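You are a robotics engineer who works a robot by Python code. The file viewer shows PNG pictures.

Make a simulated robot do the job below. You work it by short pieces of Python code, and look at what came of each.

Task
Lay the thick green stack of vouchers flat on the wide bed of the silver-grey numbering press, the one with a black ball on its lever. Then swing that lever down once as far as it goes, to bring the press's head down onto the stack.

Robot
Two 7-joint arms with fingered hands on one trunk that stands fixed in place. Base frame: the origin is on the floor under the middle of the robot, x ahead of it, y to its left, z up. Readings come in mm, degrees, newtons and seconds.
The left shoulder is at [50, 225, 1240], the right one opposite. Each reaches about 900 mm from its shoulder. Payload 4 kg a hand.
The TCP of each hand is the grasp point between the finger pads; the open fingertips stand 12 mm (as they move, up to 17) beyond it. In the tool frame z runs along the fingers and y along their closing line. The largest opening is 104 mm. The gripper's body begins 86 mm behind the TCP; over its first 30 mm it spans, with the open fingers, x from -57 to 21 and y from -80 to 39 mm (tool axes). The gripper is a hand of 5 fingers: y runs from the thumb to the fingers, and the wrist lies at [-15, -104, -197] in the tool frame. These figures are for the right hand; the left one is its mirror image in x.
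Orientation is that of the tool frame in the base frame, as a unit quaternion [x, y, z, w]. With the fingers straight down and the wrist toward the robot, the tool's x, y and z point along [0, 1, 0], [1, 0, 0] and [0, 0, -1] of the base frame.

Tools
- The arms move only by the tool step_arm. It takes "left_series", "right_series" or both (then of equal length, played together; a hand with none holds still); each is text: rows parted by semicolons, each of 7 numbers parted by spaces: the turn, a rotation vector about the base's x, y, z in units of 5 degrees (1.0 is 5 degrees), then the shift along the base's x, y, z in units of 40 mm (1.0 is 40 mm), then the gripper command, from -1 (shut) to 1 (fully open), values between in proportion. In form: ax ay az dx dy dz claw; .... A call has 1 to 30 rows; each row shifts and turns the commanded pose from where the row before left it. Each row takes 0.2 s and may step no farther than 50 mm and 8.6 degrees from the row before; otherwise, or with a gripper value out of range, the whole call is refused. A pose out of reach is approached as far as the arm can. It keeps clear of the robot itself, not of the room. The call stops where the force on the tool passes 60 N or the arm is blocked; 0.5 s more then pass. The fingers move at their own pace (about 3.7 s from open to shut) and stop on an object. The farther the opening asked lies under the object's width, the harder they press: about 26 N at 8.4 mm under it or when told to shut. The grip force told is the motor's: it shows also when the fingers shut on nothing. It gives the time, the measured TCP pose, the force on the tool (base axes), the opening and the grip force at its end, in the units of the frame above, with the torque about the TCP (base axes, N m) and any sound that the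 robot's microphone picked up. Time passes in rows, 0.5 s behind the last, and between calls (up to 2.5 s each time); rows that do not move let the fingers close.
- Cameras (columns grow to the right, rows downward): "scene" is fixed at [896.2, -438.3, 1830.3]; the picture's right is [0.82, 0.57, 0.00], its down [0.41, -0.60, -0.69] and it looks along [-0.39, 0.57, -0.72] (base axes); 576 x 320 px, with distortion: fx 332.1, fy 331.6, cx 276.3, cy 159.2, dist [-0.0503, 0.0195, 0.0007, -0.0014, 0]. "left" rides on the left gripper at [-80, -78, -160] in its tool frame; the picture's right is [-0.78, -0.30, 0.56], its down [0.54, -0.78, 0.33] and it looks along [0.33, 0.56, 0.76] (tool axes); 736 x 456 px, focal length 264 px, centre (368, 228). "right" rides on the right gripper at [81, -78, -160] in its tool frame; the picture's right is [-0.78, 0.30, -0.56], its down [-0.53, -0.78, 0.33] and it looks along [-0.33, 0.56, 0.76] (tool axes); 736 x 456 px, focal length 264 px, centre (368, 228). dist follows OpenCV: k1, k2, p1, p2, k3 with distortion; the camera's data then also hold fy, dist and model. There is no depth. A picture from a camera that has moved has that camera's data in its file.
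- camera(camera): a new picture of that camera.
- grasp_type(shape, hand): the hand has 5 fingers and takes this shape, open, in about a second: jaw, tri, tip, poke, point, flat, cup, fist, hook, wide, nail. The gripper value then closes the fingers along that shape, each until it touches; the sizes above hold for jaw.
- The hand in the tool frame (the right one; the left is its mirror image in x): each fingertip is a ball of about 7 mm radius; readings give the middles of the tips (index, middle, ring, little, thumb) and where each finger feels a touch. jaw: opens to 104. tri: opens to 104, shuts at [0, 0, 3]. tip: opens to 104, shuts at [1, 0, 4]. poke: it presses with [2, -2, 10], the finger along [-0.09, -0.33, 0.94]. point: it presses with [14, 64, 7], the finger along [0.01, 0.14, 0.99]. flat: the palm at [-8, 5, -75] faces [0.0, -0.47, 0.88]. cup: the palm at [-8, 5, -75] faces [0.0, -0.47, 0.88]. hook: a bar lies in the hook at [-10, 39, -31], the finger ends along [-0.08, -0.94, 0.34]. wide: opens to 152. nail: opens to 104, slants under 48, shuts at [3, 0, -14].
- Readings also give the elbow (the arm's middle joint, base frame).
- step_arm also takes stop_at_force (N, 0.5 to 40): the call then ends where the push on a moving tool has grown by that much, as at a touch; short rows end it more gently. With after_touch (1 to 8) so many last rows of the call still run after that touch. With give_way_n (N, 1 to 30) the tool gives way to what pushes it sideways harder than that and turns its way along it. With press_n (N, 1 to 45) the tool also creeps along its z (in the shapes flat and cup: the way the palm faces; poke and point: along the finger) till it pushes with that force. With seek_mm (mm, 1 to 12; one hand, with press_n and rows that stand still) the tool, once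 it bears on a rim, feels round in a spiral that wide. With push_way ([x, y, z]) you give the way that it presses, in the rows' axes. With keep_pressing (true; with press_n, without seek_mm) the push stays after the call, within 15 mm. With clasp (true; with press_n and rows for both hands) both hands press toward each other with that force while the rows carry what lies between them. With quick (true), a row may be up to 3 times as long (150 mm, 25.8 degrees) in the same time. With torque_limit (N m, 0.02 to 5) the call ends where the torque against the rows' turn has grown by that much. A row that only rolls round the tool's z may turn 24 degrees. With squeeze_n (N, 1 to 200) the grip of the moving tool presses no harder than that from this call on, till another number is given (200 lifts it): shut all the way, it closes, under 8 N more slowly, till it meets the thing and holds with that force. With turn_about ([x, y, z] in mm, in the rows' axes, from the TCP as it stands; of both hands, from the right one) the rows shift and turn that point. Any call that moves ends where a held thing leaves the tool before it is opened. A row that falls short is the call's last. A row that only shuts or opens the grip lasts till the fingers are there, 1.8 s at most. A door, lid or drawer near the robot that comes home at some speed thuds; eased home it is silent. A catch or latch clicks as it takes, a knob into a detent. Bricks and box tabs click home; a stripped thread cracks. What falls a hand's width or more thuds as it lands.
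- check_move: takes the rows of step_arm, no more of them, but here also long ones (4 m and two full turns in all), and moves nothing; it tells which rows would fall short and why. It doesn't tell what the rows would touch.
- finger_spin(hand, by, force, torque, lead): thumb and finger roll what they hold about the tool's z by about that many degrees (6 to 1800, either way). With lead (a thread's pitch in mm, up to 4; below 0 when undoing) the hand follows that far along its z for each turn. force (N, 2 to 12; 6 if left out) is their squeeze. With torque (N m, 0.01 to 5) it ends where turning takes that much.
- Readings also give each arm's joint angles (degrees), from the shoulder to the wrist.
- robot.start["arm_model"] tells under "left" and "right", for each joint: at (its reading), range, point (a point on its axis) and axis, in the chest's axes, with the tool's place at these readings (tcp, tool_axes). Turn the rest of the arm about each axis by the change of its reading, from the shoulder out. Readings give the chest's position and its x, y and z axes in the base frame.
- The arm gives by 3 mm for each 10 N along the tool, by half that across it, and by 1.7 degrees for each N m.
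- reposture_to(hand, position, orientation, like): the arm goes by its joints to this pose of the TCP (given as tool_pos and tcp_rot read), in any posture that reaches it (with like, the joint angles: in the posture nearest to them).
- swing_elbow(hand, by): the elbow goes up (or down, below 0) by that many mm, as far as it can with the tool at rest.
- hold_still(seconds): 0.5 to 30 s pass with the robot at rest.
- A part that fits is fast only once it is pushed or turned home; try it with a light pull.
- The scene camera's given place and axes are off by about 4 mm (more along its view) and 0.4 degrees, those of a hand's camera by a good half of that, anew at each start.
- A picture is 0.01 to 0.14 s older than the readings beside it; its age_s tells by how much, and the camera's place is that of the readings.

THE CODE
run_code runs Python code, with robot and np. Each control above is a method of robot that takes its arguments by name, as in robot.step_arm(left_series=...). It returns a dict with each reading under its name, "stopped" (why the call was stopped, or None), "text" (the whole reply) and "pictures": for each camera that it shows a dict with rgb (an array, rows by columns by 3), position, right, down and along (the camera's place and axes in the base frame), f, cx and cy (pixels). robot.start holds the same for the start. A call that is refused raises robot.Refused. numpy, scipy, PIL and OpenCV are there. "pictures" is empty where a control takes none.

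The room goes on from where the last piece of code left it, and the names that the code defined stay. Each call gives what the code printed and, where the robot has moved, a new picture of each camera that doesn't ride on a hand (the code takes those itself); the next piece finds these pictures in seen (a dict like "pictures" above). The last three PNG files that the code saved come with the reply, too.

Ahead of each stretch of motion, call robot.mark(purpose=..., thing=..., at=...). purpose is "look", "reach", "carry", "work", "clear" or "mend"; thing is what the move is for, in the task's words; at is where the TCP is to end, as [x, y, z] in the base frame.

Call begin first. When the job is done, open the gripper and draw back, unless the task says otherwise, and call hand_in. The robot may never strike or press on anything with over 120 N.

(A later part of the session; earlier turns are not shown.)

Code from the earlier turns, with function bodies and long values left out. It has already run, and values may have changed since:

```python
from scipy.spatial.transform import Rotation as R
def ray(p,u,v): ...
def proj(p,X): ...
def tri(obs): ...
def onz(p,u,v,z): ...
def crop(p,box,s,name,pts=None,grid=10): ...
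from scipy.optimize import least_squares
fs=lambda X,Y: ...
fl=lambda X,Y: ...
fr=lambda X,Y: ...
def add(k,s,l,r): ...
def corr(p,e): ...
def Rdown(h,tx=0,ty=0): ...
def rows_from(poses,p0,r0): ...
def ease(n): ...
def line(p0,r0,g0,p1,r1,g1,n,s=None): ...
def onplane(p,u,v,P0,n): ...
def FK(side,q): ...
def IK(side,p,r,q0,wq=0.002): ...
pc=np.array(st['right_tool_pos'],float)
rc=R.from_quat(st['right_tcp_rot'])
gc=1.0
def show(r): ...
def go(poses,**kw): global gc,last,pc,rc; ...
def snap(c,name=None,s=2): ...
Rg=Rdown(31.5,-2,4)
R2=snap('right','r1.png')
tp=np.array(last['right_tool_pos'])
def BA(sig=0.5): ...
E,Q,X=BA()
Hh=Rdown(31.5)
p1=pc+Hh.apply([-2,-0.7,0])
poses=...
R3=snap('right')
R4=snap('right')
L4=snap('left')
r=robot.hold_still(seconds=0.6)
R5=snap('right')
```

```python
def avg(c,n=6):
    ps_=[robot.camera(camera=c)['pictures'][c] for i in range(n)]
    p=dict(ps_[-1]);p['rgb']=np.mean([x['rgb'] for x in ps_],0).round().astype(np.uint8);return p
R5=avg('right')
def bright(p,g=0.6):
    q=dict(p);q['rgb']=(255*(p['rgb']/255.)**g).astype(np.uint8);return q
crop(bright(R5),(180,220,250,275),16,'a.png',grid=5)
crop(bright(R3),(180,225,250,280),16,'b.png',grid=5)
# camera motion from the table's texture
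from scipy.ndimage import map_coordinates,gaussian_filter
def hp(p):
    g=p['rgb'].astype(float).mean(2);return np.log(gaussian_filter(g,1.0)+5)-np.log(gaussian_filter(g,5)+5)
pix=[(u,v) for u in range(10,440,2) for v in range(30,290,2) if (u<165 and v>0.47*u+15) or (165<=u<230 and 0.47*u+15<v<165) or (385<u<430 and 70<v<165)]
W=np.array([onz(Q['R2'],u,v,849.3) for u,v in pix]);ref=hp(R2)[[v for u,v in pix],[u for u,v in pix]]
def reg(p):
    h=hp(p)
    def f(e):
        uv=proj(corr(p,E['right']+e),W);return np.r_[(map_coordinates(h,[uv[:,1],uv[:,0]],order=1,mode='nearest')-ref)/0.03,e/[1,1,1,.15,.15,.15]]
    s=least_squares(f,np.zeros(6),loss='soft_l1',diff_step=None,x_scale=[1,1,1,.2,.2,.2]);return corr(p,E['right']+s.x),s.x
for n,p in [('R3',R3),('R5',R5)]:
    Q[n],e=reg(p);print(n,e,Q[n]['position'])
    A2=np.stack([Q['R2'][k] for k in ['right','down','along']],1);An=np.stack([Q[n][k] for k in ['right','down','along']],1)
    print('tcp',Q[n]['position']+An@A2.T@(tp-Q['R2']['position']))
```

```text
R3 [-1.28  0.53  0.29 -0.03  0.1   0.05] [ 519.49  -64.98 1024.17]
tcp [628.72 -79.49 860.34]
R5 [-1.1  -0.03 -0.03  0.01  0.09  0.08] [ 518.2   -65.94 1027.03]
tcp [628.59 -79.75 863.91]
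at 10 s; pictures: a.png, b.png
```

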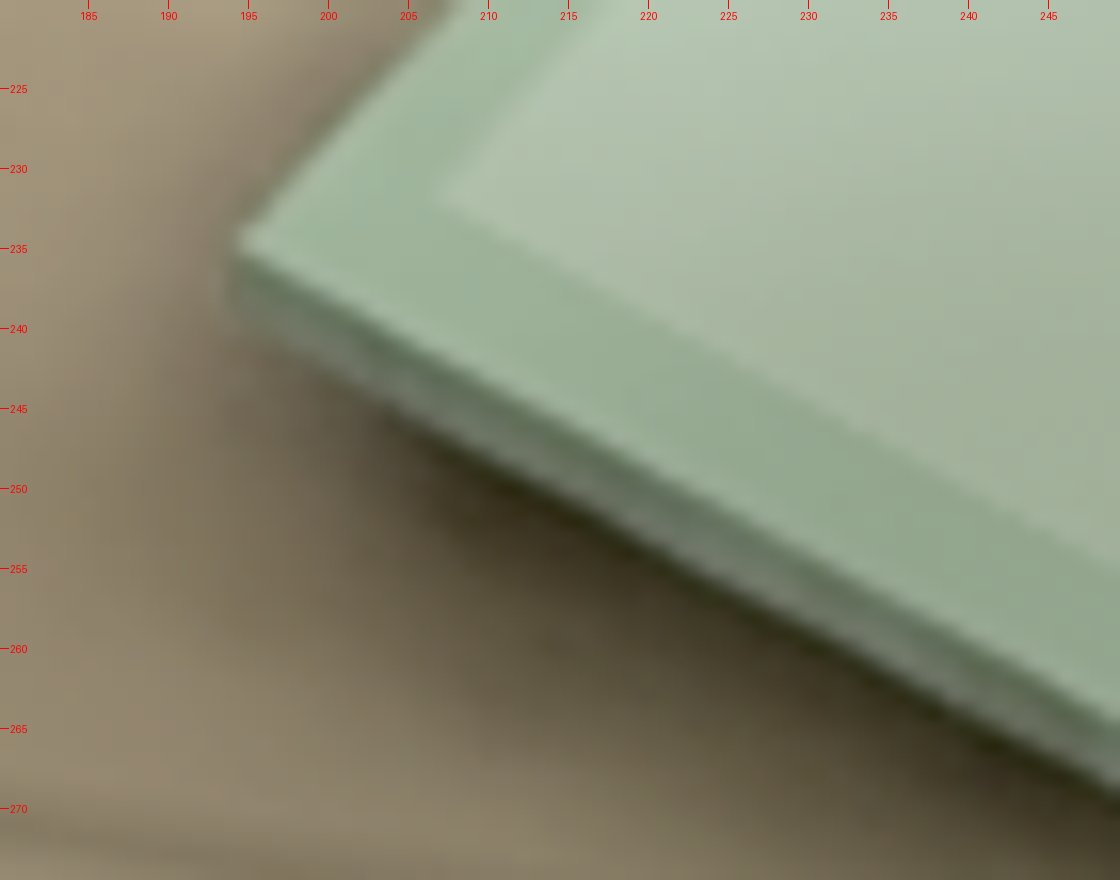

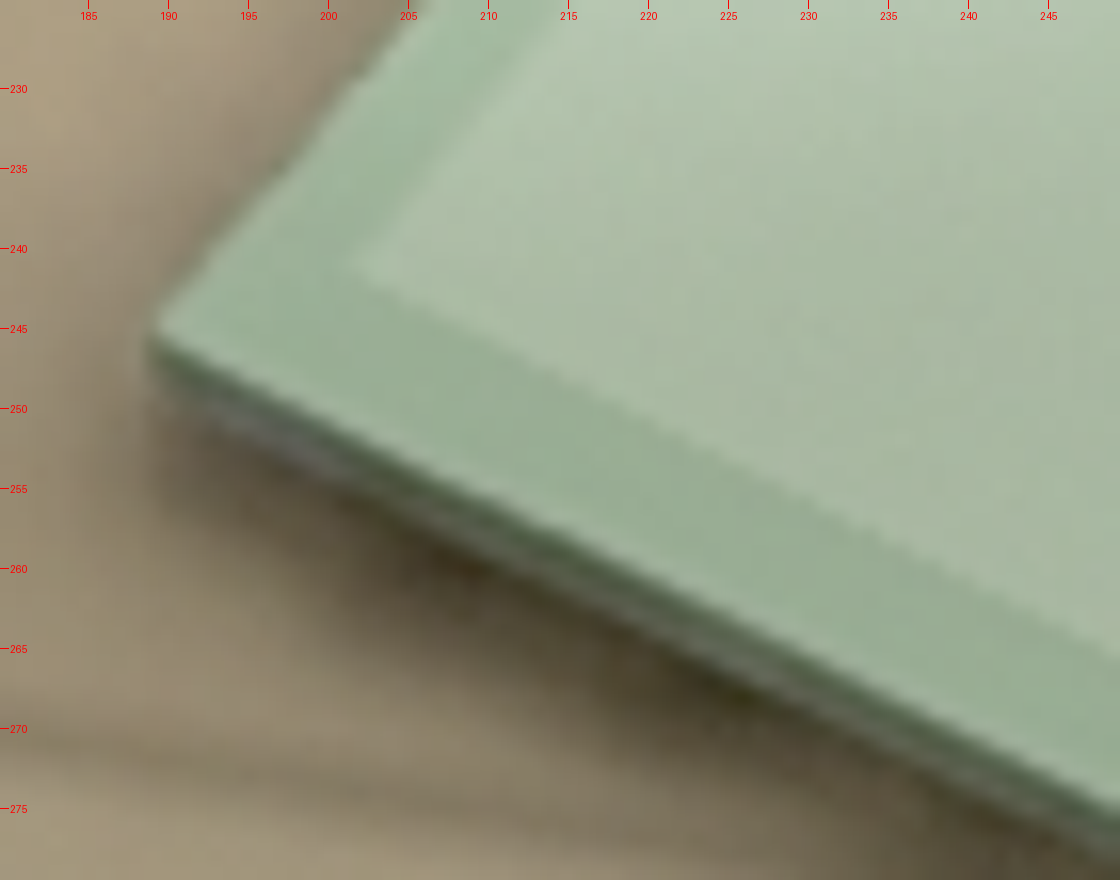

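```python
for t in (0,3,4,5,6,7,8):print(t,proj(Q['R3'],[X['B']-[0,0,t],X['B']+(X['C']-X['B'])*.25-[0,0,t]]).ravel())
print('A,B in R3',onz(Q['R3'],250.7,170.7,854.7),onz(Q['R3'],188.4,245.2,854.7))
# template of the stack's top face from R3
cen=np.mean([X[k] for k in 'ABCD'],0);al=(X['A']+X['B']-X['C']-X['D']);al/=np.linalg.norm(al);ac=np.cross([0,0,1],al)
RS0=R.from_matrix(np.stack([al,ac,[0,0,1]],1))
G=np.array([(a,b,0) for a in np.arange(-30,68.5,1.) for b in np.arange(-31,31.1,1.)]+[(a,b,0) for a in np.arange(-54,-30,1.) for b in np.arange(-20,20.1,1.)])
def gray(p,s=1.0):return gaussian_filter(np.log(p['rgb'][...,0].astype(float)+5),s)
def samp(h,uv):return map_coordinates(h,[uv[:,1],uv[:,0]],order=1,mode='nearest')
Bm=np.stack([np.ones(len(G)),G[:,0],G[:,1],G[:,0]**2,G[:,0]*G[:,1],G[:,1]**2],1);Pb=np.linalg.pinv(Bm)
def norm(v):v=v-Bm@(Pb@v);return v/v.std()
def fit_stack(views,c0,r0):
    x=np.zeros(6)
    for s in (4,2,1):
        T=norm(samp(gray(R3,s),proj(Q['R3'],cen+RS0.apply(G))))
        hs=[gray(q,s*k) for q,k in views]
        def f(x):
            Wp=c0+x[:3]+(r0*R.from_rotvec(np.radians(x[3:]))).apply(G)
            return np.concatenate([(norm(samp(h,proj(q,Wp)))-T)*k for h,(q,k) in zip(hs,views)]+[x*0.05])
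        sol=least_squares(f,x,loss='soft_l1');x=sol.x
    print('fit rms',np.sqrt(np.mean(sol.fun**2)))
    return c0+x[:3],r0*R.from_rotvec(np.radians(x[3:]))
CN=np.array([[70,-32.7,0],[70,32.7,0],[-70,32.7,0],[-70,-32.7,0]])
c5,r5=fit_stack([(Q['R5'],1)],cen+[5,3,2],R.from_euler('z',-1,degrees=True)*RS0)
print(c5,r5.as_euler('ZYX',degrees=True));print(c5+r5.apply(CN))
t5=np.array([628.6,-79.75,863.9])+R.from_quat(r['right_tcp_rot']).apply(r['right_fingertips'])
print('tips in stack frame',r5.inv().apply(t5-c5));print(t5)
crop(Q['R5'],(150,150,480,400),4,'a.png',pts=c5+r5.apply(CN),grid=20)
```

```text
0 [188.78 244.93 247.17 273.33]
3 [188.78 246.76 246.35 274.64]
4 [188.78 247.35 246.08 275.06]
5 [188.78 247.94 245.81 275.49]
6 [188.78 248.52 245.55 275.91]
7 [188.78 249.1  245.28 276.32]
8 [188.78 249.67 245.02 276.74]
A,B in R3 [602.31  26.78 854.7 ] [545.77  -7.83 854.7 ]
fit rms 0.18641120357611463
[614.17 -47.86 856.78] [119.87   0.09   3.38]
[[ 607.63   29.09  854.74]
 [ 551.01   -3.41  858.6 ]
 [ 620.72 -124.82  858.81]
 [ 677.34  -92.32  854.95]]
tips in stack frame [[-27.86 -30.8    7.26]
 [-44.98 -34.11   7.03]
 [-61.11 -32.33   9.05]
 [-77.6  -28.12  19.67]
 [-34.77  37.85  -0.06]]
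[[ 655.07  -56.49  862.25]
 [ 666.46  -69.7   861.85]
 [ 673.05  -84.52  864.  ]
 [ 678.15 -100.58  874.87]
 [ 598.72  -96.83  859.01]]
at 10 s; pictures: a.png
```

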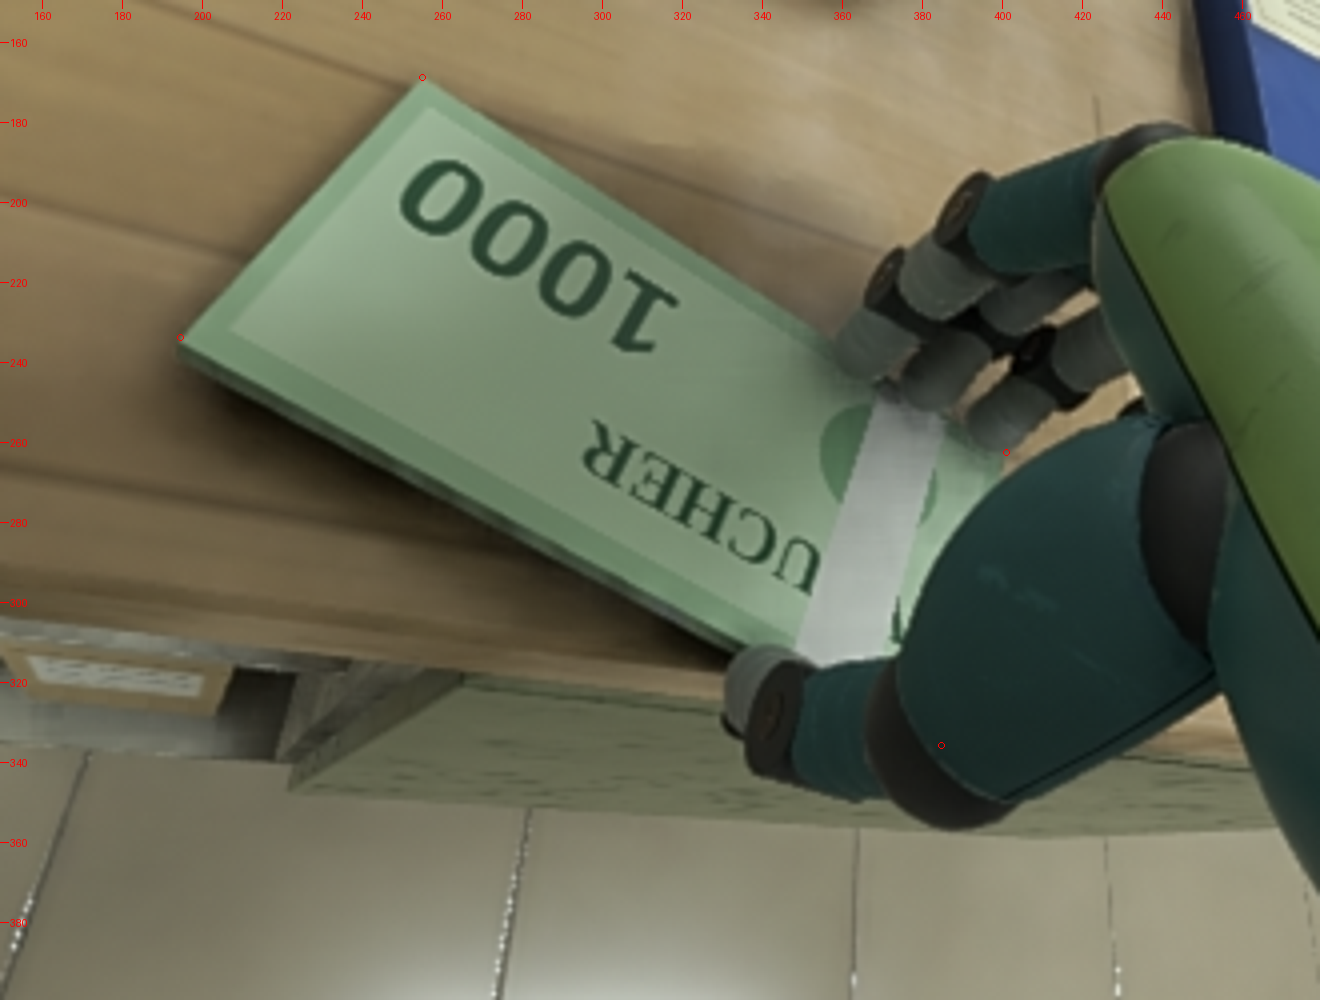

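```python
ZT=849.0
e1,e2=onz(Q['L0'],708.5,158.5,ZT),onz(Q['L0'],686,235,ZT)
en=np.cross([0,0,1],e1-e2);en/=np.linalg.norm(en)
print('en',en,'COM inside',(c5-e1)@en)
pc=np.array([628.6,-79.75,860.3])
def swing(c,ang,shift,n,dz=0,g=None):
    out=[]
    for i,t in enumerate(ease(n)):
        Rz=R.from_euler('z',ang*t,degrees=True)
        out.append((c+Rz.apply(pc-c)+np.array(shift)*t+[0,0,dz*min(1,(i+1)/2)],Rz*rc,gc if g is None else g))
    return out
print(robot.check_move(right_series=rows_from(swing(c5,-72,-19*en,14,1.5),pc,rc))['text'])
robot.mark(purpose='mend',thing='thick green stack of vouchers',at=[578,-87,862])
go(swing(c5,-44,-5*en,10,1.5))
R6=avg('right',3);Q['R6']=corr(R6,E['right'])
c6,r6=fit_stack([(Q['R6'],1)],c5-5*en,R.from_euler('z',-44,degrees=True)*r5)
print(c6,r6.as_euler('ZYX',degrees=True),'COM inside',(c6-e1)@en);print(c6+r6.apply(CN))
def tipsW(r):return np.array(r['right_tool_pos'])+R.from_quat(r['right_tcp_rot']).apply(r['right_fingertips'])
print(r6.inv().apply(tipsW(last)-c6))
crop(Q['R6'],(130,100,480,420),3,'a.png',pts=np.r_[c6+r6.apply(CN),[e1+(e2-e1)*t for t in np.arange(0,1.6,.2)]],grid=20)
L6=snap('left');crop(L6,(560,90,736,270),5,'b.png',grid=20)
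```

```text
en [ 0.66  0.75 -0.  ] COM inside 41.151827642325024
every row is in reach
right fingertips at the last pose, as now bent (base frame): [[606.0, -104.0, 859.0], [596.0, -118.0, 859.0], [584.0, -129.0, 861.0], [571.0, -140.0, 871.0], [550.0, -62.0, 857.0]]
stopped None
time 12.6
right_tool_pos [599.3, -84.6, 865.7]
right_tcp_rot [0.778, 0.627, 0.041, -0.006]
right_force [2.3, 0.0, 5.5]
right_torque [-0.16, -0.21, 0.09]
right_finger_gap 55.0
right_finger_force 9.6
right_fingertips [[6.4, 36.4, 3.5], [-10.9, 38.4, 3.7], [-26.7, 32.9, 0.1], [-42.9, 31.9, -12.3], [0.7, -32.4, 3.0]]
right_joint angles [63.7, 29.3, -85.5, 94.6, -152.9, 74.1, -92.7]
right_elbow [334.4, -376.9, 1099.6]
> right_shape: jaw
> right_touch: [[8.7, 36.7, 11.7], [-11.1, 38.0, 11.1], [-31.0, 33.9, 8.9], -, [1.1, -28.0, 3.1]]
> right joints allow a turn about the tool's z of: [180.0, -60.0]
fit rms 0.47138514343727345
[612.49 -52.04 858.26] [76.37 -0.51  4.92] COM inside 36.89911139606911
[[ 660.65    8.33  856.08]
 [ 597.32   23.64  861.68]
 [ 564.32 -112.41  860.44]
 [ 627.66 -127.72  854.83]]
[[-27.25 -30.55   8.84]
 [-44.46 -33.09   7.86]
 [-60.57 -27.66   9.77]
 [-77.55 -25.6   20.95]
 [-34.53  37.56   0.23]]
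at 13 s; pictures: scene, a.png, b.png
```

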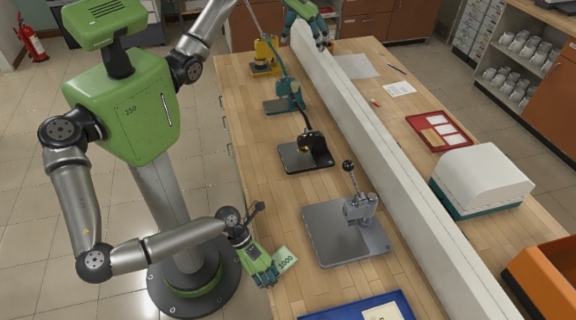

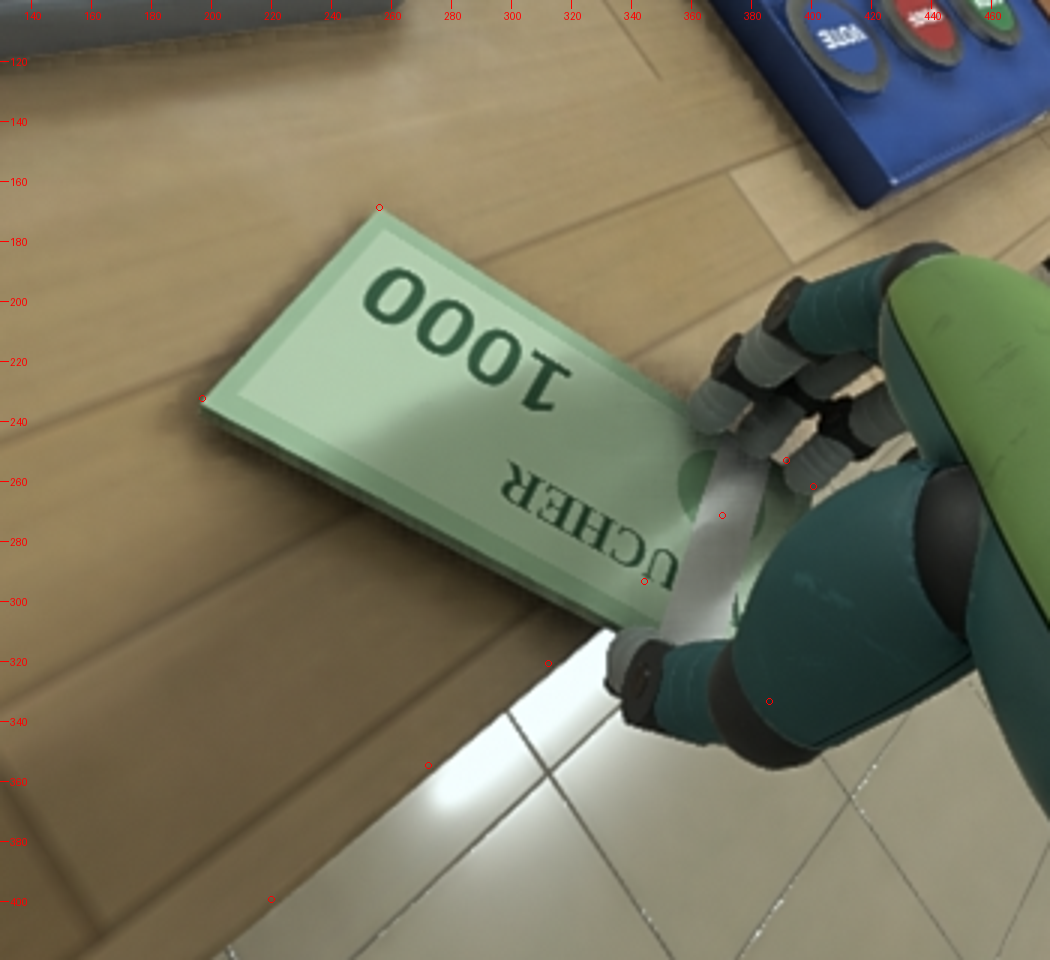

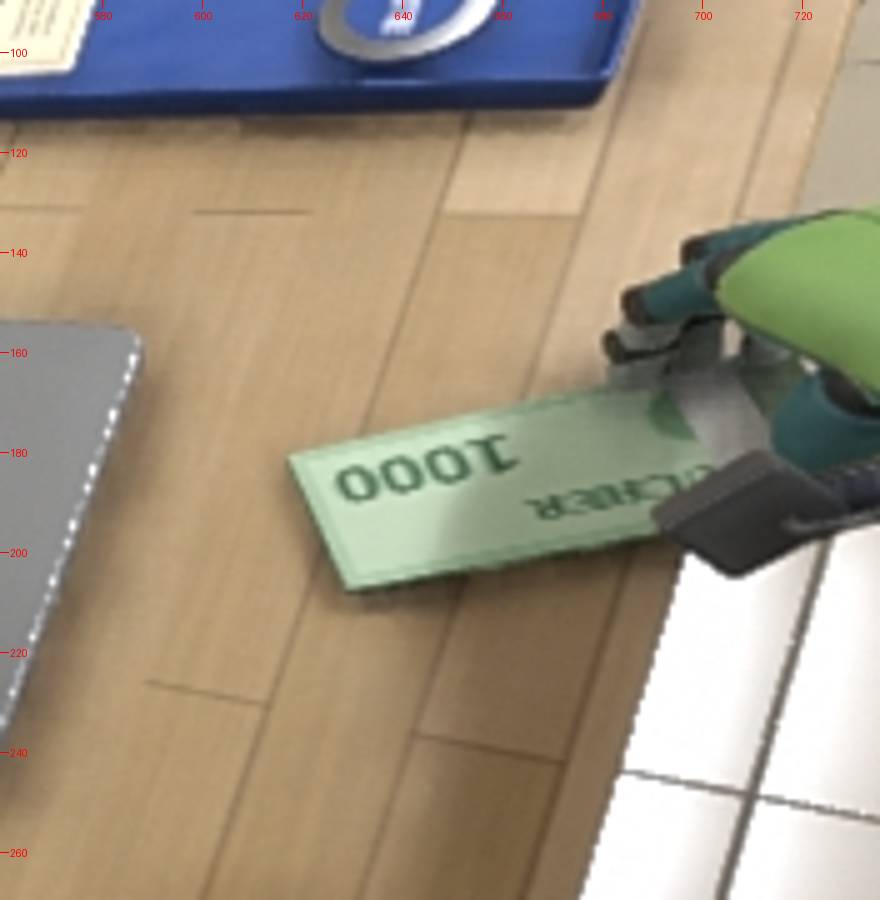

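```python
go(swing(c6,-28,-12.5*en,8,0))
R7=avg('right',3);Q['R7']=corr(R7,E['right'])
c7,r7=fit_stack([(Q['R7'],1)],c6-12.5*en,R.from_euler('z',-28,degrees=True)*r6)
print(c7,r7.as_euler('ZYX',degrees=True),'COM inside',(c7-e1)@en);print(c7+r7.apply(CN))
print(r7.inv().apply(tipsW(last)-c7))
EP=np.array([e1+(e2-e1)*t for t in np.arange(0,1.6,.2)])
crop(Q['R7'],(130,100,480,420),3,'a.png',pts=np.r_[c7+r7.apply(CN),EP],grid=20)
L7=snap('left');crop(L7,(560,90,736,270),5,'b.png',grid=20)
```

```text
stopped None
time 14.4
right_tool_pos [577.7, -84.1, 863.2]
right_tcp_rot [0.907, 0.419, 0.042, 0.005]
right_force [1.7, 1.5, 5.5]
right_torque [-0.09, -0.22, 0.08]
right_finger_gap 54.9
right_finger_force 8.4
right_fingertips [[6.4, 36.4, 3.5], [-9.9, 37.9, 5.0], [-27.1, 27.7, 0.6], [-42.9, 31.9, -12.3], [0.2, -33.3, 2.4]]
right_joint angles [68.5, 21.9, -92.9, 92.3, -148.1, 93.7, -63.3]
right_elbow [357.4, -336.4, 1118.9]
> right_shape: jaw
> right_touch: [[8.2, 36.3, 11.5], [-8.9, 37.1, 11.9], -, -, [0.2, -28.0, 4.4]]
> right joints allow a turn about the tool's z of: [290.0, -90.0]
fit rms 0.4522333149207444
[603.64 -61.01 860.18] [48.76 -6.19  3.8 ] COM inside 24.319931308259598
[[ 674.2   -30.01  865.58]
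 [ 624.83   12.65  869.88]
 [ 533.07  -92.    854.79]
 [ 582.45 -134.67  850.49]]
[[-27.02 -31.76   6.66]
 [-43.34 -33.64   5.93]
 [-60.55 -23.25   9.83]
 [-75.81 -26.24  23.68]
 [-34.41  37.55   0.4 ]]
at 14 s; pictures: scene, a.png, b.png
```

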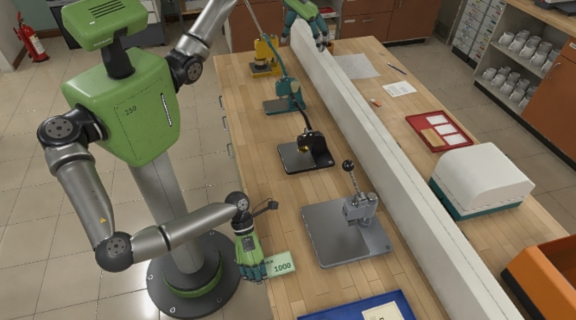

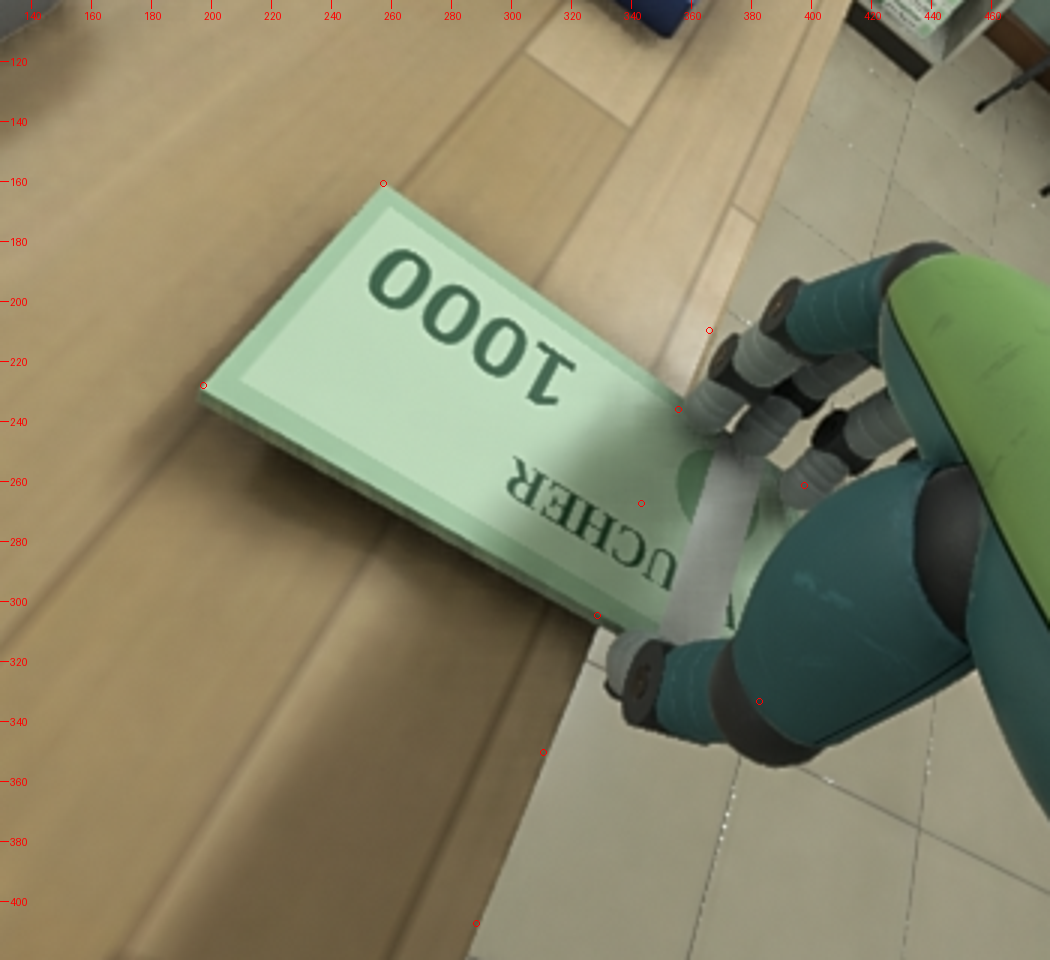

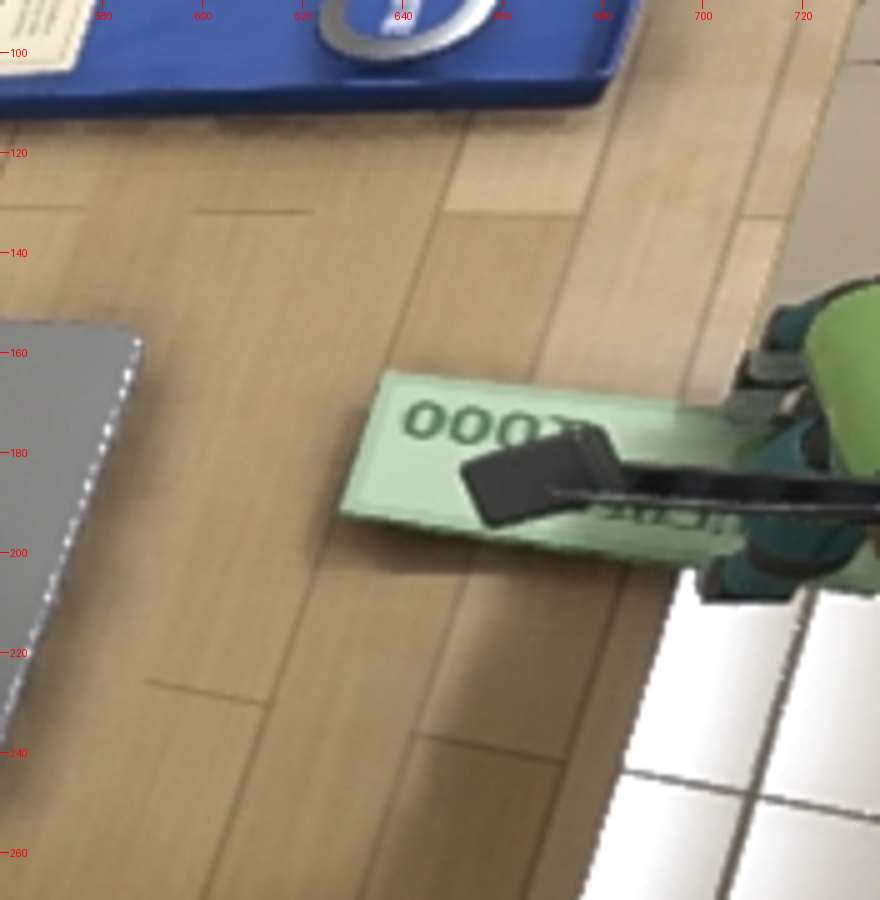

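```python
go([(pc+[0,0,2],rc,0.1),(pc+[0,0,3.5],rc,0.3),(pc+[0,0,4],rc,0.55),(pc+[0,0,4],rc,0.55),(pc+[0,0,4],rc,0.55)])
R8=avg('right',3);Q['R8']=corr(R8,E['right'])
c8,r8=fit_stack([(Q['R8'],1)],np.r_[c7[:2],854.8],R.from_euler('z',48.8,degrees=True))
print(c8,r8.as_euler('ZYX',degrees=True),'COM inside',(c8-e1)@en);print(c8+r8.apply(CN))
print(r8.inv().apply(tipsW(last)-c8),(tipsW(last)-e1)@en)
crop(Q['R8'],(130,100,480,420),3,'a.png',pts=np.r_[c8+r8.apply(CN),EP],grid=20)
```

```text
stopped None
time 16.3
right_tool_pos [576.3, -84.7, 864.5]
right_tcp_rot [0.908, 0.417, 0.04, 0.0]
right_force [-0.1, -0.6, 1.1]
right_torque [-0.01, 0.04, -0.02]
right_finger_gap 81.7
right_finger_force 0.0
right_fingertips [[6.8, 47.1, 4.1], [-11.6, 47.5, 3.8], [-27.8, 47.8, 0.2], [-42.1, 44.8, -13.6], [-0.1, -47.4, 2.0]]
right_joint angles [68.6, 22.1, -92.7, 92.6, -147.4, 93.9, -63.5]
right_elbow [360.0, -338.9, 1118.3]
> right_mean force: [0.36, -0.1, -0.25]
> right_shape: jaw
> right joints allow a turn about the tool's z of: [290.0, -90.0]
fit rms 0.34402082341497414
[602.83 -60.9  855.11] [49.63 -0.03  0.27] COM inside 23.870869991238806
[[ 673.09  -28.76  855.  ]
 [ 623.26   13.61  855.3 ]
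 [ 532.57  -93.05  855.23]
 [ 582.4  -135.41  854.92]]
[[-28.53 -42.41   7.58]
 [-46.91 -42.73   6.57]
 [-63.32 -42.84   9.  ]
 [-78.56 -39.26  21.61]
 [-34.97  52.13   5.58]] [ -4.13 -22.5  -38.92 -54.21 -11.75]
at 16 s; pictures: scene, a.png
```

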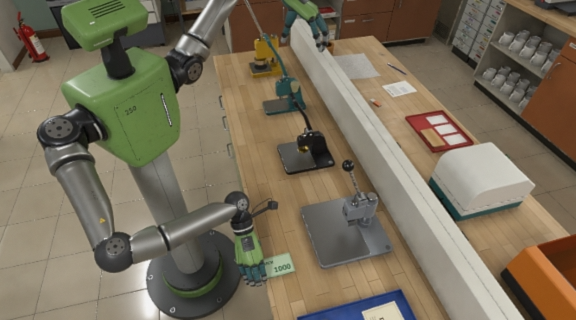

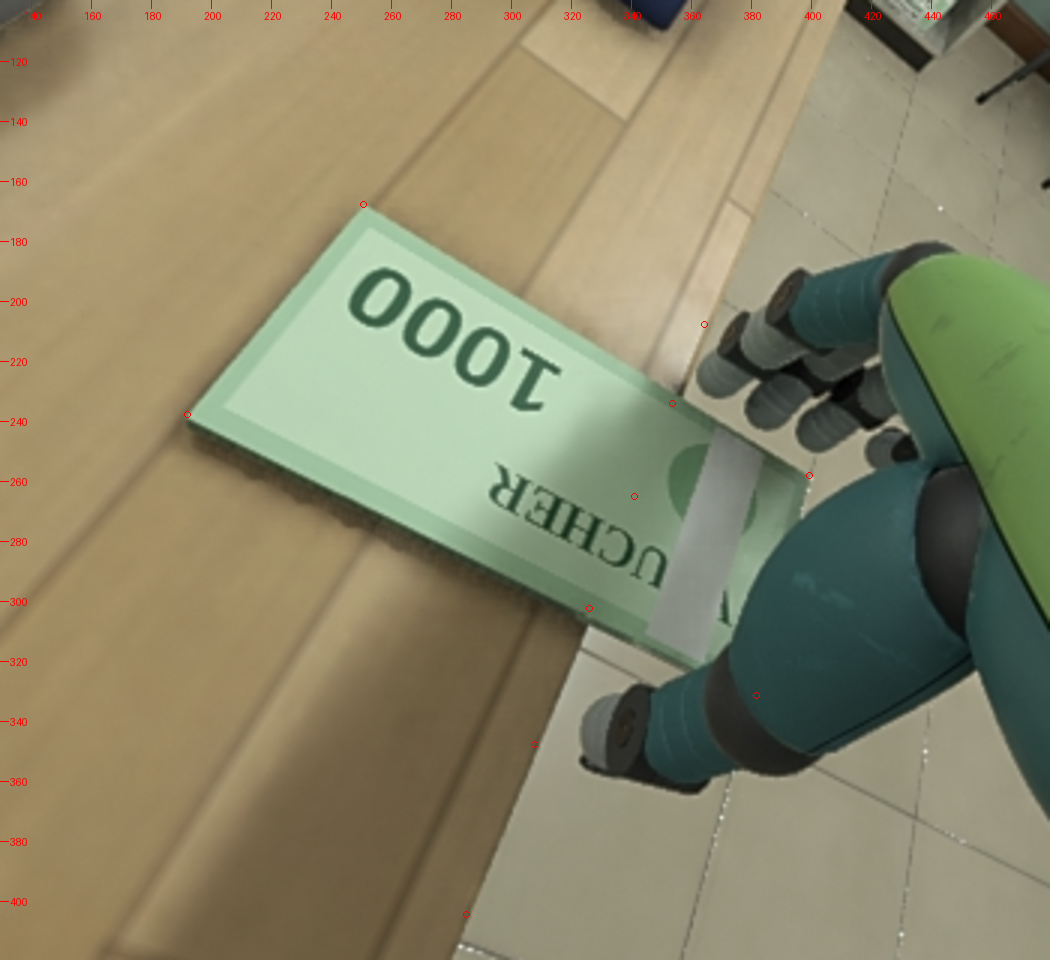

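```python
pc=np.array([576.5,-84.5,864.8])
ram=X['ramtop'][:2]
for tx,ty in ((-1.5,7),(-2,10)):
  for th in (48.8,52,55,58,62):
    d=85
    p=np.r_[ram-d*np.array([np.cos(np.radians(th)),np.sin(np.radians(th))]),878]
    r=Rdown(th-90,tx,ty);rg_=Rdown(-40.4,tx,ty)
    w=p+r.apply([-15,-104,-197])
    way=[(pc+[0,-6,-9],rg_,.6),(pc+[0,0,30],rg_,.6),(p+[-35,-45,15],r,.6),(p,r,.6)]
    print(ty,th,round(np.linalg.norm(w-[50.4,-225,1240.5])),robot.check_move(right_series=rows_from(way,pc,rc))['text'].split('\n')[0][:130])
print(np.degrees((rc.inv()*R.from_quat(last['right_tcp_rot'])).as_rotvec()))
```

```text
7 48.8 683 right hand would fall short: row 4 (row 4: the arm would meet the robot's body; short by 17.0 mm and 0.0 degrees; no clear posture
7 52 679 right hand would fall short: row 4 (row 4: joint 2 at its end (1 is at the shoulder); short by 10.0 mm and 0.0 degrees; no clear p
7 55 675 right hand would fall short: row 4 (row 4: the arm would meet the robot's body; short by 5.0 mm and 0.0 degrees; no clear posture 
7 58 672 every row is in reach
7 62 669 every row is in reach
10 48.8 674 right hand would fall short: row 4 (row 4: joint 2 at its end (1 is at the shoulder); short by 8.0 mm and 0.0 degrees; no clear po
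10 52 670 every row is in reach
10 55 667 every row is in reach
10 58 664 every row is in reach
10 62 661 every row is in reach
[0.45 0.2  0.22]
at 16 s; pictures: scene
```

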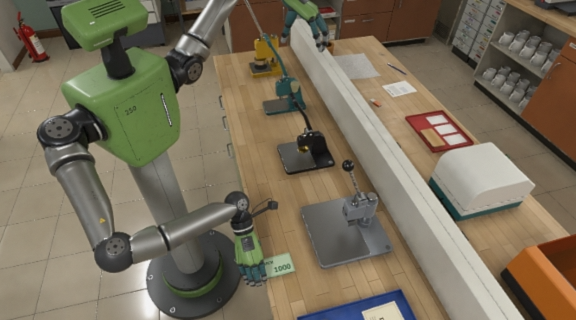

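```python
TC=np.array([[6.2,39.5,3.7],[-11.2,39.5,3.7],[-27.5,39.5,0],[0,-39.5,3.0]])
Rg=Rdown(-40.4,-2.2,9)
r8f=R.from_euler('z',49.6,degrees=True);c8f=np.r_[c8[:2],854.9]
off=r8f.inv().apply(Rg.apply(TC))
tcp_s=np.array([-33-off[0,0],0.3,-0.8-off[0,2]])
pg=c8f+r8f.apply(tcp_s);print(pg,tcp_s+off)
robot.mark(purpose='mend',thing='thick green stack of vouchers',at=[round(v) for v in pg])
ls=line(pc,rc,gc,pg,Rg,gc,4,s=[.35,.75,.95,1])
zs=[.12,.4,.8,1]
ls=[(np.r_[p[:2],pc[2]+(pg[2]-pc[2])*z],r,g) for (p,r,g),z in zip(ls,zs)]
go(ls,stop_at_force=4)
R9=avg('right',3);Q['R9']=corr(R9,E['right'])
c9,r9=fit_stack([(Q['R9'],1)],c8,r8)
print(c9,r9.as_euler('ZYX',degrees=True));ts=r9.inv().apply(tipsW(last)-c9);print(ts)
if not last['stopped'] and np.linalg.norm(c9-c8)<3 and ts[0,2]<0.7:
    go([(pc,rc,0.0)],squeeze_n=12)
    R9=avg('right',3);Q['R9']=corr(R9,E['right'])
    c9,r9=fit_stack([(Q['R9'],1)],c8,r8)
    print(c9,r9.as_euler('ZYX',degrees=True));ts=r9.inv().apply(tipsW(last)-c9);print(ts)
crop(Q['R9'],(130,100,480,420),3,'a.png',pts=c9+r9.apply(CN),grid=20)
```

```text
[577.02 -90.76 855.28] [[-33.   -39.31  -0.8 ]
 [-50.19 -39.31  -3.52]
 [-66.86 -39.17  -2.42]
 [-38.76  39.66  -4.07]]
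stopped None
time 17.3
right_tool_pos [577.3, -90.7, 857.5]
right_tcp_rot [0.906, 0.415, 0.078, -0.018]
right_force [-0.2, -0.4, 2.5]
right_torque [-0.07, -0.1, 0.0]
right_finger_gap 81.7
right_finger_force 0.1
right_fingertips [[6.8, 47.1, 4.1], [-11.6, 47.5, 3.8], [-27.8, 47.8, 0.2], [-42.1, 44.8, -13.6], [-0.1, -47.4, 2.0]]
right_joint angles [67.0, 25.1, -92.6, 95.0, -150.8, 89.7, -60.1]
right_elbow [348.3, -356.1, 1110.9]
> right_shape: jaw
> right_touch: [[9.2, 52.2, 11.3], -, -, -, -]
> right joints allow a turn about the tool's z of: [290.0, -120.0]
fit rms 0.31509158626315004
[603.31 -61.31 855.41] [49.36  0.5   0.26]
[[-32.12 -46.61   0.55]
 [-50.32 -47.02  -2.18]
 [-66.9  -47.2   -1.29]
 [-83.26 -43.7    9.84]
 [-38.78  47.9   -1.97]]
stopped None
time 18.6
right_tool_pos [577.4, -89.3, 856.5]
right_tcp_rot [0.906, 0.416, 0.078, -0.019]
right_force [0.4, 0.2, 0.2]
right_torque [-0.01, 0.02, -0.02]
right_finger_gap 60.4
right_finger_force 11.9
right_fingertips [[5.9, 36.9, 4.5], [-11.5, 36.8, 3.8], [-28.2, 36.6, 0.8], [-42.8, 34.0, -11.9], [1.6, -39.2, 2.4]]
right_joint angles [67.0, 25.0, -92.7, 94.9, -150.8, 89.6, -60.1]
right_elbow [348.3, -356.1, 1110.9]
> right_mean force: [0.07, 0.09, 0.46]
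> right_shape: jaw
> right_touch: [[5.4, 32.8, 4.0], [-11.1, 31.5, 3.7], [-27.0, 30.6, 0.1], -, [0.5, -33.9, 3.6]]
> right joints allow a turn about the tool's z of: [290.0, -120.0]
fit rms 0.32335988177557945
[602.8  -59.86 854.92] [47.04  0.72  0.39]
[[-30.93 -38.21  -0.94]
 [-48.18 -38.83  -3.2 ]
 [-65.15 -39.26  -3.08]
 [-81.79 -36.9    6.86]
 [-38.34  37.67  -2.47]]
at 19 s; pictures: scene, a.png
```

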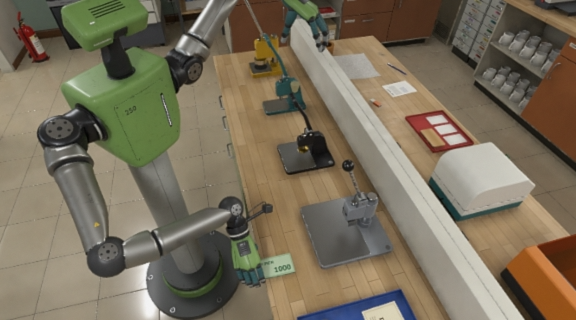

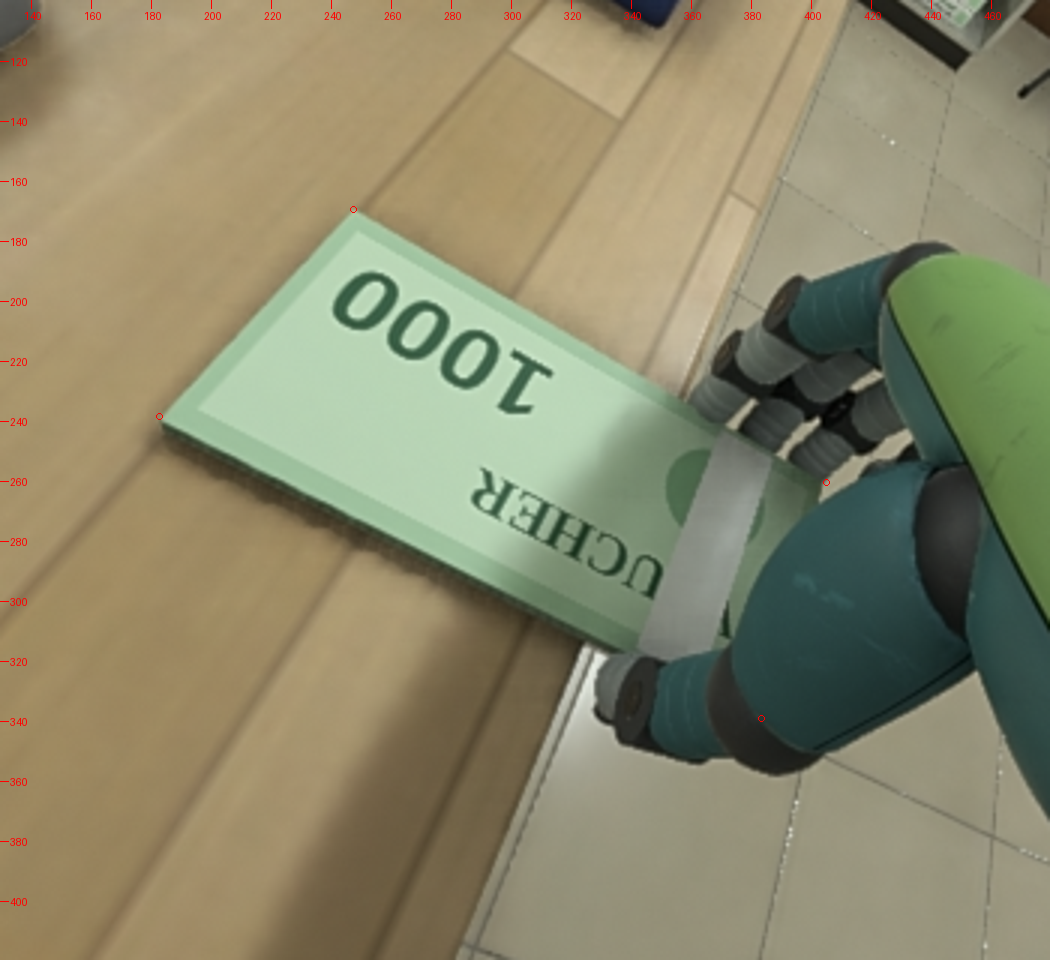

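```python
robot.mark(purpose='carry',thing='thick green stack of vouchers',at=[697,124,877])
def rel(c,r,rd):
    t=R.from_quat(rd['right_tcp_rot']);return t.inv().apply(c-np.array(rd['right_tool_pos'])),t.inv()*r
def absol(h,rd):
    t=R.from_quat(rd['right_tcp_rot']);return np.array(rd['right_tool_pos'])+t.apply(h[0]),t*h[1]
h9=rel(c9,r9,last);print(h9[0],h9[1].as_euler('ZYX',degrees=True))
pts=[(0,0,2),(0.5,1,7),(1.5,4,15),(3,11,24),(6,22,32),(9,34,37),(11,42,39.5),(12,45,40)]
go([(pc+np.array(d),R.from_euler('z',3*d[1]/45,degrees=True)*rc,gc) for d in pts])
R10=avg('right',3);Q['R10']=corr(R10,E['right'])
c10,r10=fit_stack([(Q['R10'],1)],*absol(h9,last))
print(c10,r10.as_euler('ZYX',degrees=True));print(r10.inv().apply(tipsW(last)-c10))
h10=rel(c10,r10,last);print(h10[0],h10[1].as_euler('ZYX',degrees=True))
crop(Q['R10'],(0,0,480,420),3,'a.png',pts=c10+r10.apply(CN),grid=20)
```

```text
[38.15 -0.07  7.67] [   2.16   -9.83 -178.21]
stopped None
time 20.6
right_tool_pos [589.7, -45.3, 896.0]
right_tcp_rot [0.895, 0.438, 0.079, -0.02]
right_force [-0.1, 0.2, -0.4]
right_torque [-0.03, 0.03, 0.0]
right_finger_gap 59.8
right_finger_force 12.5
right_fingertips [[5.9, 36.9, 4.5], [-11.5, 36.8, 3.8], [-28.9, 37.2, -0.2], [-42.0, 33.3, -12.2], [1.6, -39.2, 2.4]]
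right_joint angles [70.8, 19.8, -91.1, 93.0, -147.6, 91.9, -63.0]
right_elbow [368.1, -323.3, 1127.8]
> right_shape: jaw
> right_touch: [[5.8, 32.0, 3.7], [-10.8, 31.4, 3.7], [-28.5, 31.2, -0.1], -, [0.8, -33.9, 3.7]]
> right joints allow a turn about the tool's z of: [290.0, -100.0]
fit rms 0.2877472865515292
[612.09 -15.48 894.81] [49.98  1.54  0.05]
[[-29.35 -38.78  -1.83]
 [-46.57 -39.36  -4.37]
 [-64.39 -40.35  -3.65]
 [-79.62 -36.64   5.56]
 [-36.58  37.11  -3.25]]
[36.62 -0.76  7.08] [   2.01  -10.75 -178.35]
at 21 s; pictures: scene, a.png
```

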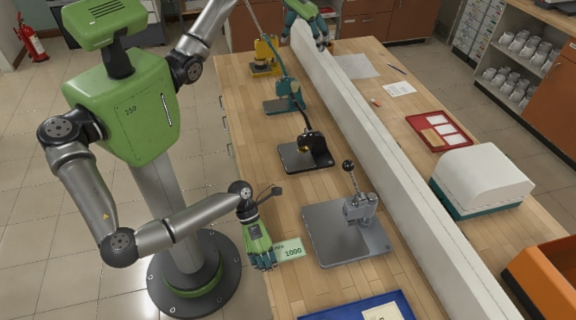

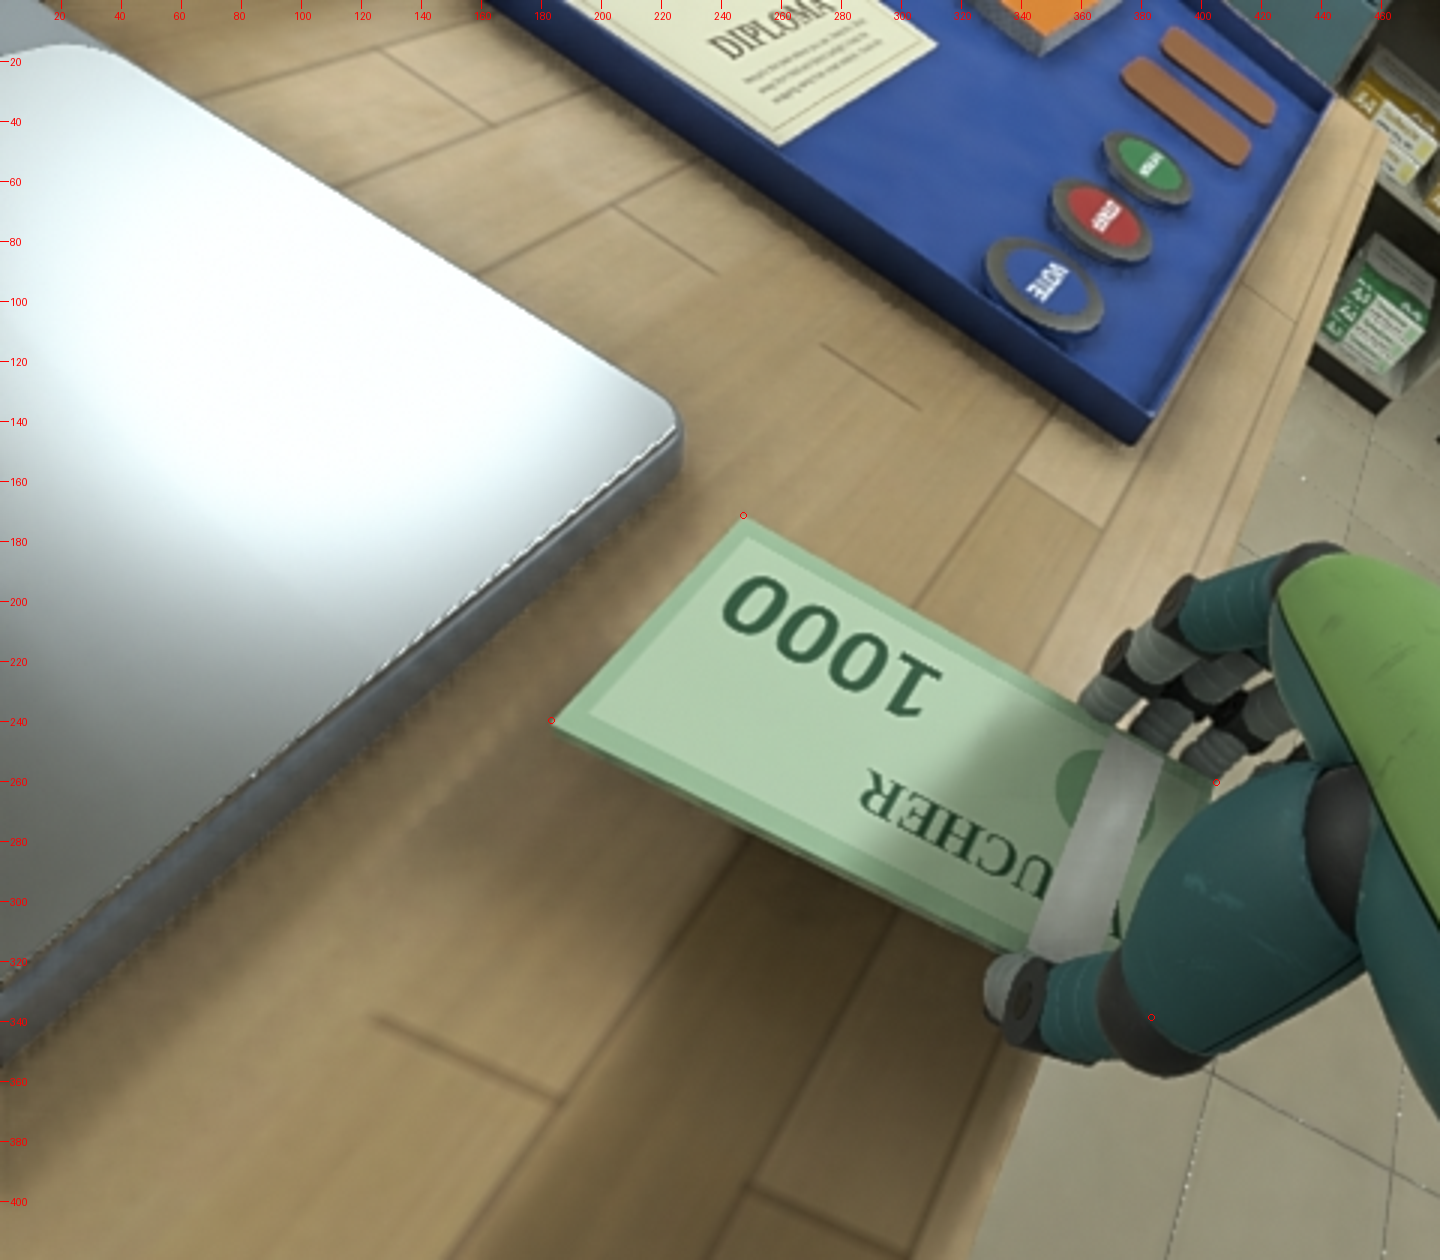

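```python
hold=(np.array([37.3,-0.4,7.8]),h10[1])
TH=57.5
dirv=np.array([np.cos(np.radians(TH)),np.sin(np.radians(TH)),0])
U=np.array([np.cos(np.radians(48.8)),np.sin(np.radians(48.8)),0]);Vv=np.cross([0,0,1],U)
RAM=np.r_[X['ramtop'][:2],0]
PF=lambda p:np.stack([(np.atleast_2d(p)-RAM)@U,(np.atleast_2d(p)-RAM)@Vv,np.atleast_2d(p)[:,2]],1)
def tool_for(c,th,pitch=0.3):
    r=R.from_euler('ZYX',[th,pitch,0.2],degrees=True)*hold[1].inv();return c-r.apply(hold[0]),r
pf,rf=tool_for(RAM-45*dirv+[0,0,879],TH)
pp,rp=tool_for(RAM-100*dirv+[0,0,891],TH)
print(pf,pp,PF(pf+rf.apply([81,-78,-160])),PF(RAM-45*dirv+R.from_euler('z',TH,degrees=True).apply(CN)))
print(PF(np.array([X[k] for k in ['dieFL','dieFR','bedBL','bedBR','bedFL','bedFR','label','ball','pinL','pinR','coltop']])))
ck=robot.check_move(right_series=rows_from([(pp,rp,0),(pf+[0,0,8],rf,0),(pf-[0,0,4],rf,0)],pc,rc))['text'];print(ck)
def bez(p0,c1,c2,p1,r0,r1,g0,g1,n):
    rv=(r1*r0.inv()).as_rotvec()
    return [((1-t)**3*p0+3*(1-t)**2*t*c1+3*(1-t)*t*t*c2+t**3*p1,R.from_rotvec(rv*t)*r0,g0+(g1-g0)*t) for t in ease(n)]
if ck.startswith('every'):
    go(bez(pc,pc+[12,45,1],pp-25*dirv,pp,rc,rp,gc,gc,9),stop_at_force=None) if False else go(bez(pc,pc+[12,45,1],pp-25*dirv,pp,rc,rp,gc,gc,9))
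    R11=avg('right',3);Q['R11']=corr(R11,E['right'])
    c11,r11=fit_stack([(Q['R11'],1)],*absol(hold,last))
    print(c11,r11.as_euler('ZYX',degrees=True));print(r11.inv().apply(tipsW(last)-c11));print(PF(c11+r11.apply(CN)))
    KP=np.array([X[k] for k in ['dieFL','dieFR','bedBL','bedBR','bedFL','bedFR','label','screwR']])
    crop(Q['R11'],(0,0,480,456),3,'a.png',pts=np.r_[c11+r11.apply(CN),KP],grid=20)
    S11=dict(Q['S']);S11['rgb']=avg('scene',4)['rgb'];crop(S11,(250,140,410,290),7,'b.png',pts=c11+r11.apply(CN),grid=20)
    L11=dict(Q['L0']);L11['rgb']=avg('left',3)['rgb'];crop(L11,(440,80,700,280),5,'c.png',pts=c11+r11.apply(CN),grid=20)
```

```text
[695.73 126.98 879.95] [666.18  80.59 891.95] [[ -47.39   77.14 1049.39]] [[  29.66  -28.54    0.  ]
 [  19.77   36.11    0.  ]
 [-118.62   14.93    0.  ]
 [-108.73  -49.72    0.  ]]
[[ -12.48   22.2   903.48]
 [ -13.15  -21.94  904.87]
 [  31.87  113.94  870.91]
 [  31.57 -114.61  868.84]
 [-132.17  117.48  865.41]
 [-132.51 -115.81  865.63]
 [ -24.22    0.68  962.22]
 [ -46.32    1.07 1180.29]
 [  22.24   19.26 1012.32]
 [  22.96  -19.24 1011.37]
 [  59.55    1.04 1013.22]]
every row is in reach
right fingertips at the last pose, as now bent (base frame): [[731.0, 114.0, 875.0], [723.0, 100.0, 872.0], [714.0, 85.0, 872.0], [703.0, 73.0, 882.0], [663.0, 149.0, 873.0]]
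stopped None
time 22.9
right_tool_pos [665.8, 80.8, 892.4]
right_tcp_rot [0.865, 0.493, 0.086, -0.033]
right_force [-0.4, -0.2, -1.0]
right_torque [0.0, 0.04, 0.0]
right_finger_gap 60.1
right_finger_force 12.5
right_fingertips [[5.9, 36.9, 4.5], [-11.5, 36.8, 3.8], [-26.3, 36.7, 0.2], [-42.0, 33.3, -12.2], [0.4, -38.8, 2.8]]
right_joint angles [72.9, -2.7, -91.2, 59.5, -145.1, 77.5, -74.7]
right_elbow [384.8, -184.8, 1135.0]
> right_shape: jaw
> right_touch: [[6.1, 32.3, 4.1], [-11.8, 31.8, 3.9], [-26.4, 30.7, 0.1], -, [0.3, -33.5, 2.4]]
> right joints allow a turn about the tool's z of: [30.0, -70.0]
fit rms 0.34530775680334547
[685.02 114.51 891.39] [58.01  0.3  -0.03]
[[-31.37 -38.38  -1.51]
 [-48.59 -38.71  -4.07]
 [-63.8  -38.91  -3.3 ]
 [-81.61 -35.63   5.85]
 [-38.67  37.17  -2.93]]
[[ -23.95  -35.46  891.04]
 [ -34.42   29.1   891.01]
 [-172.62    6.69  891.74]
 [-162.15  -57.87  891.78]]
at 23 s; pictures: scene, a.png, b.png, c.png
```

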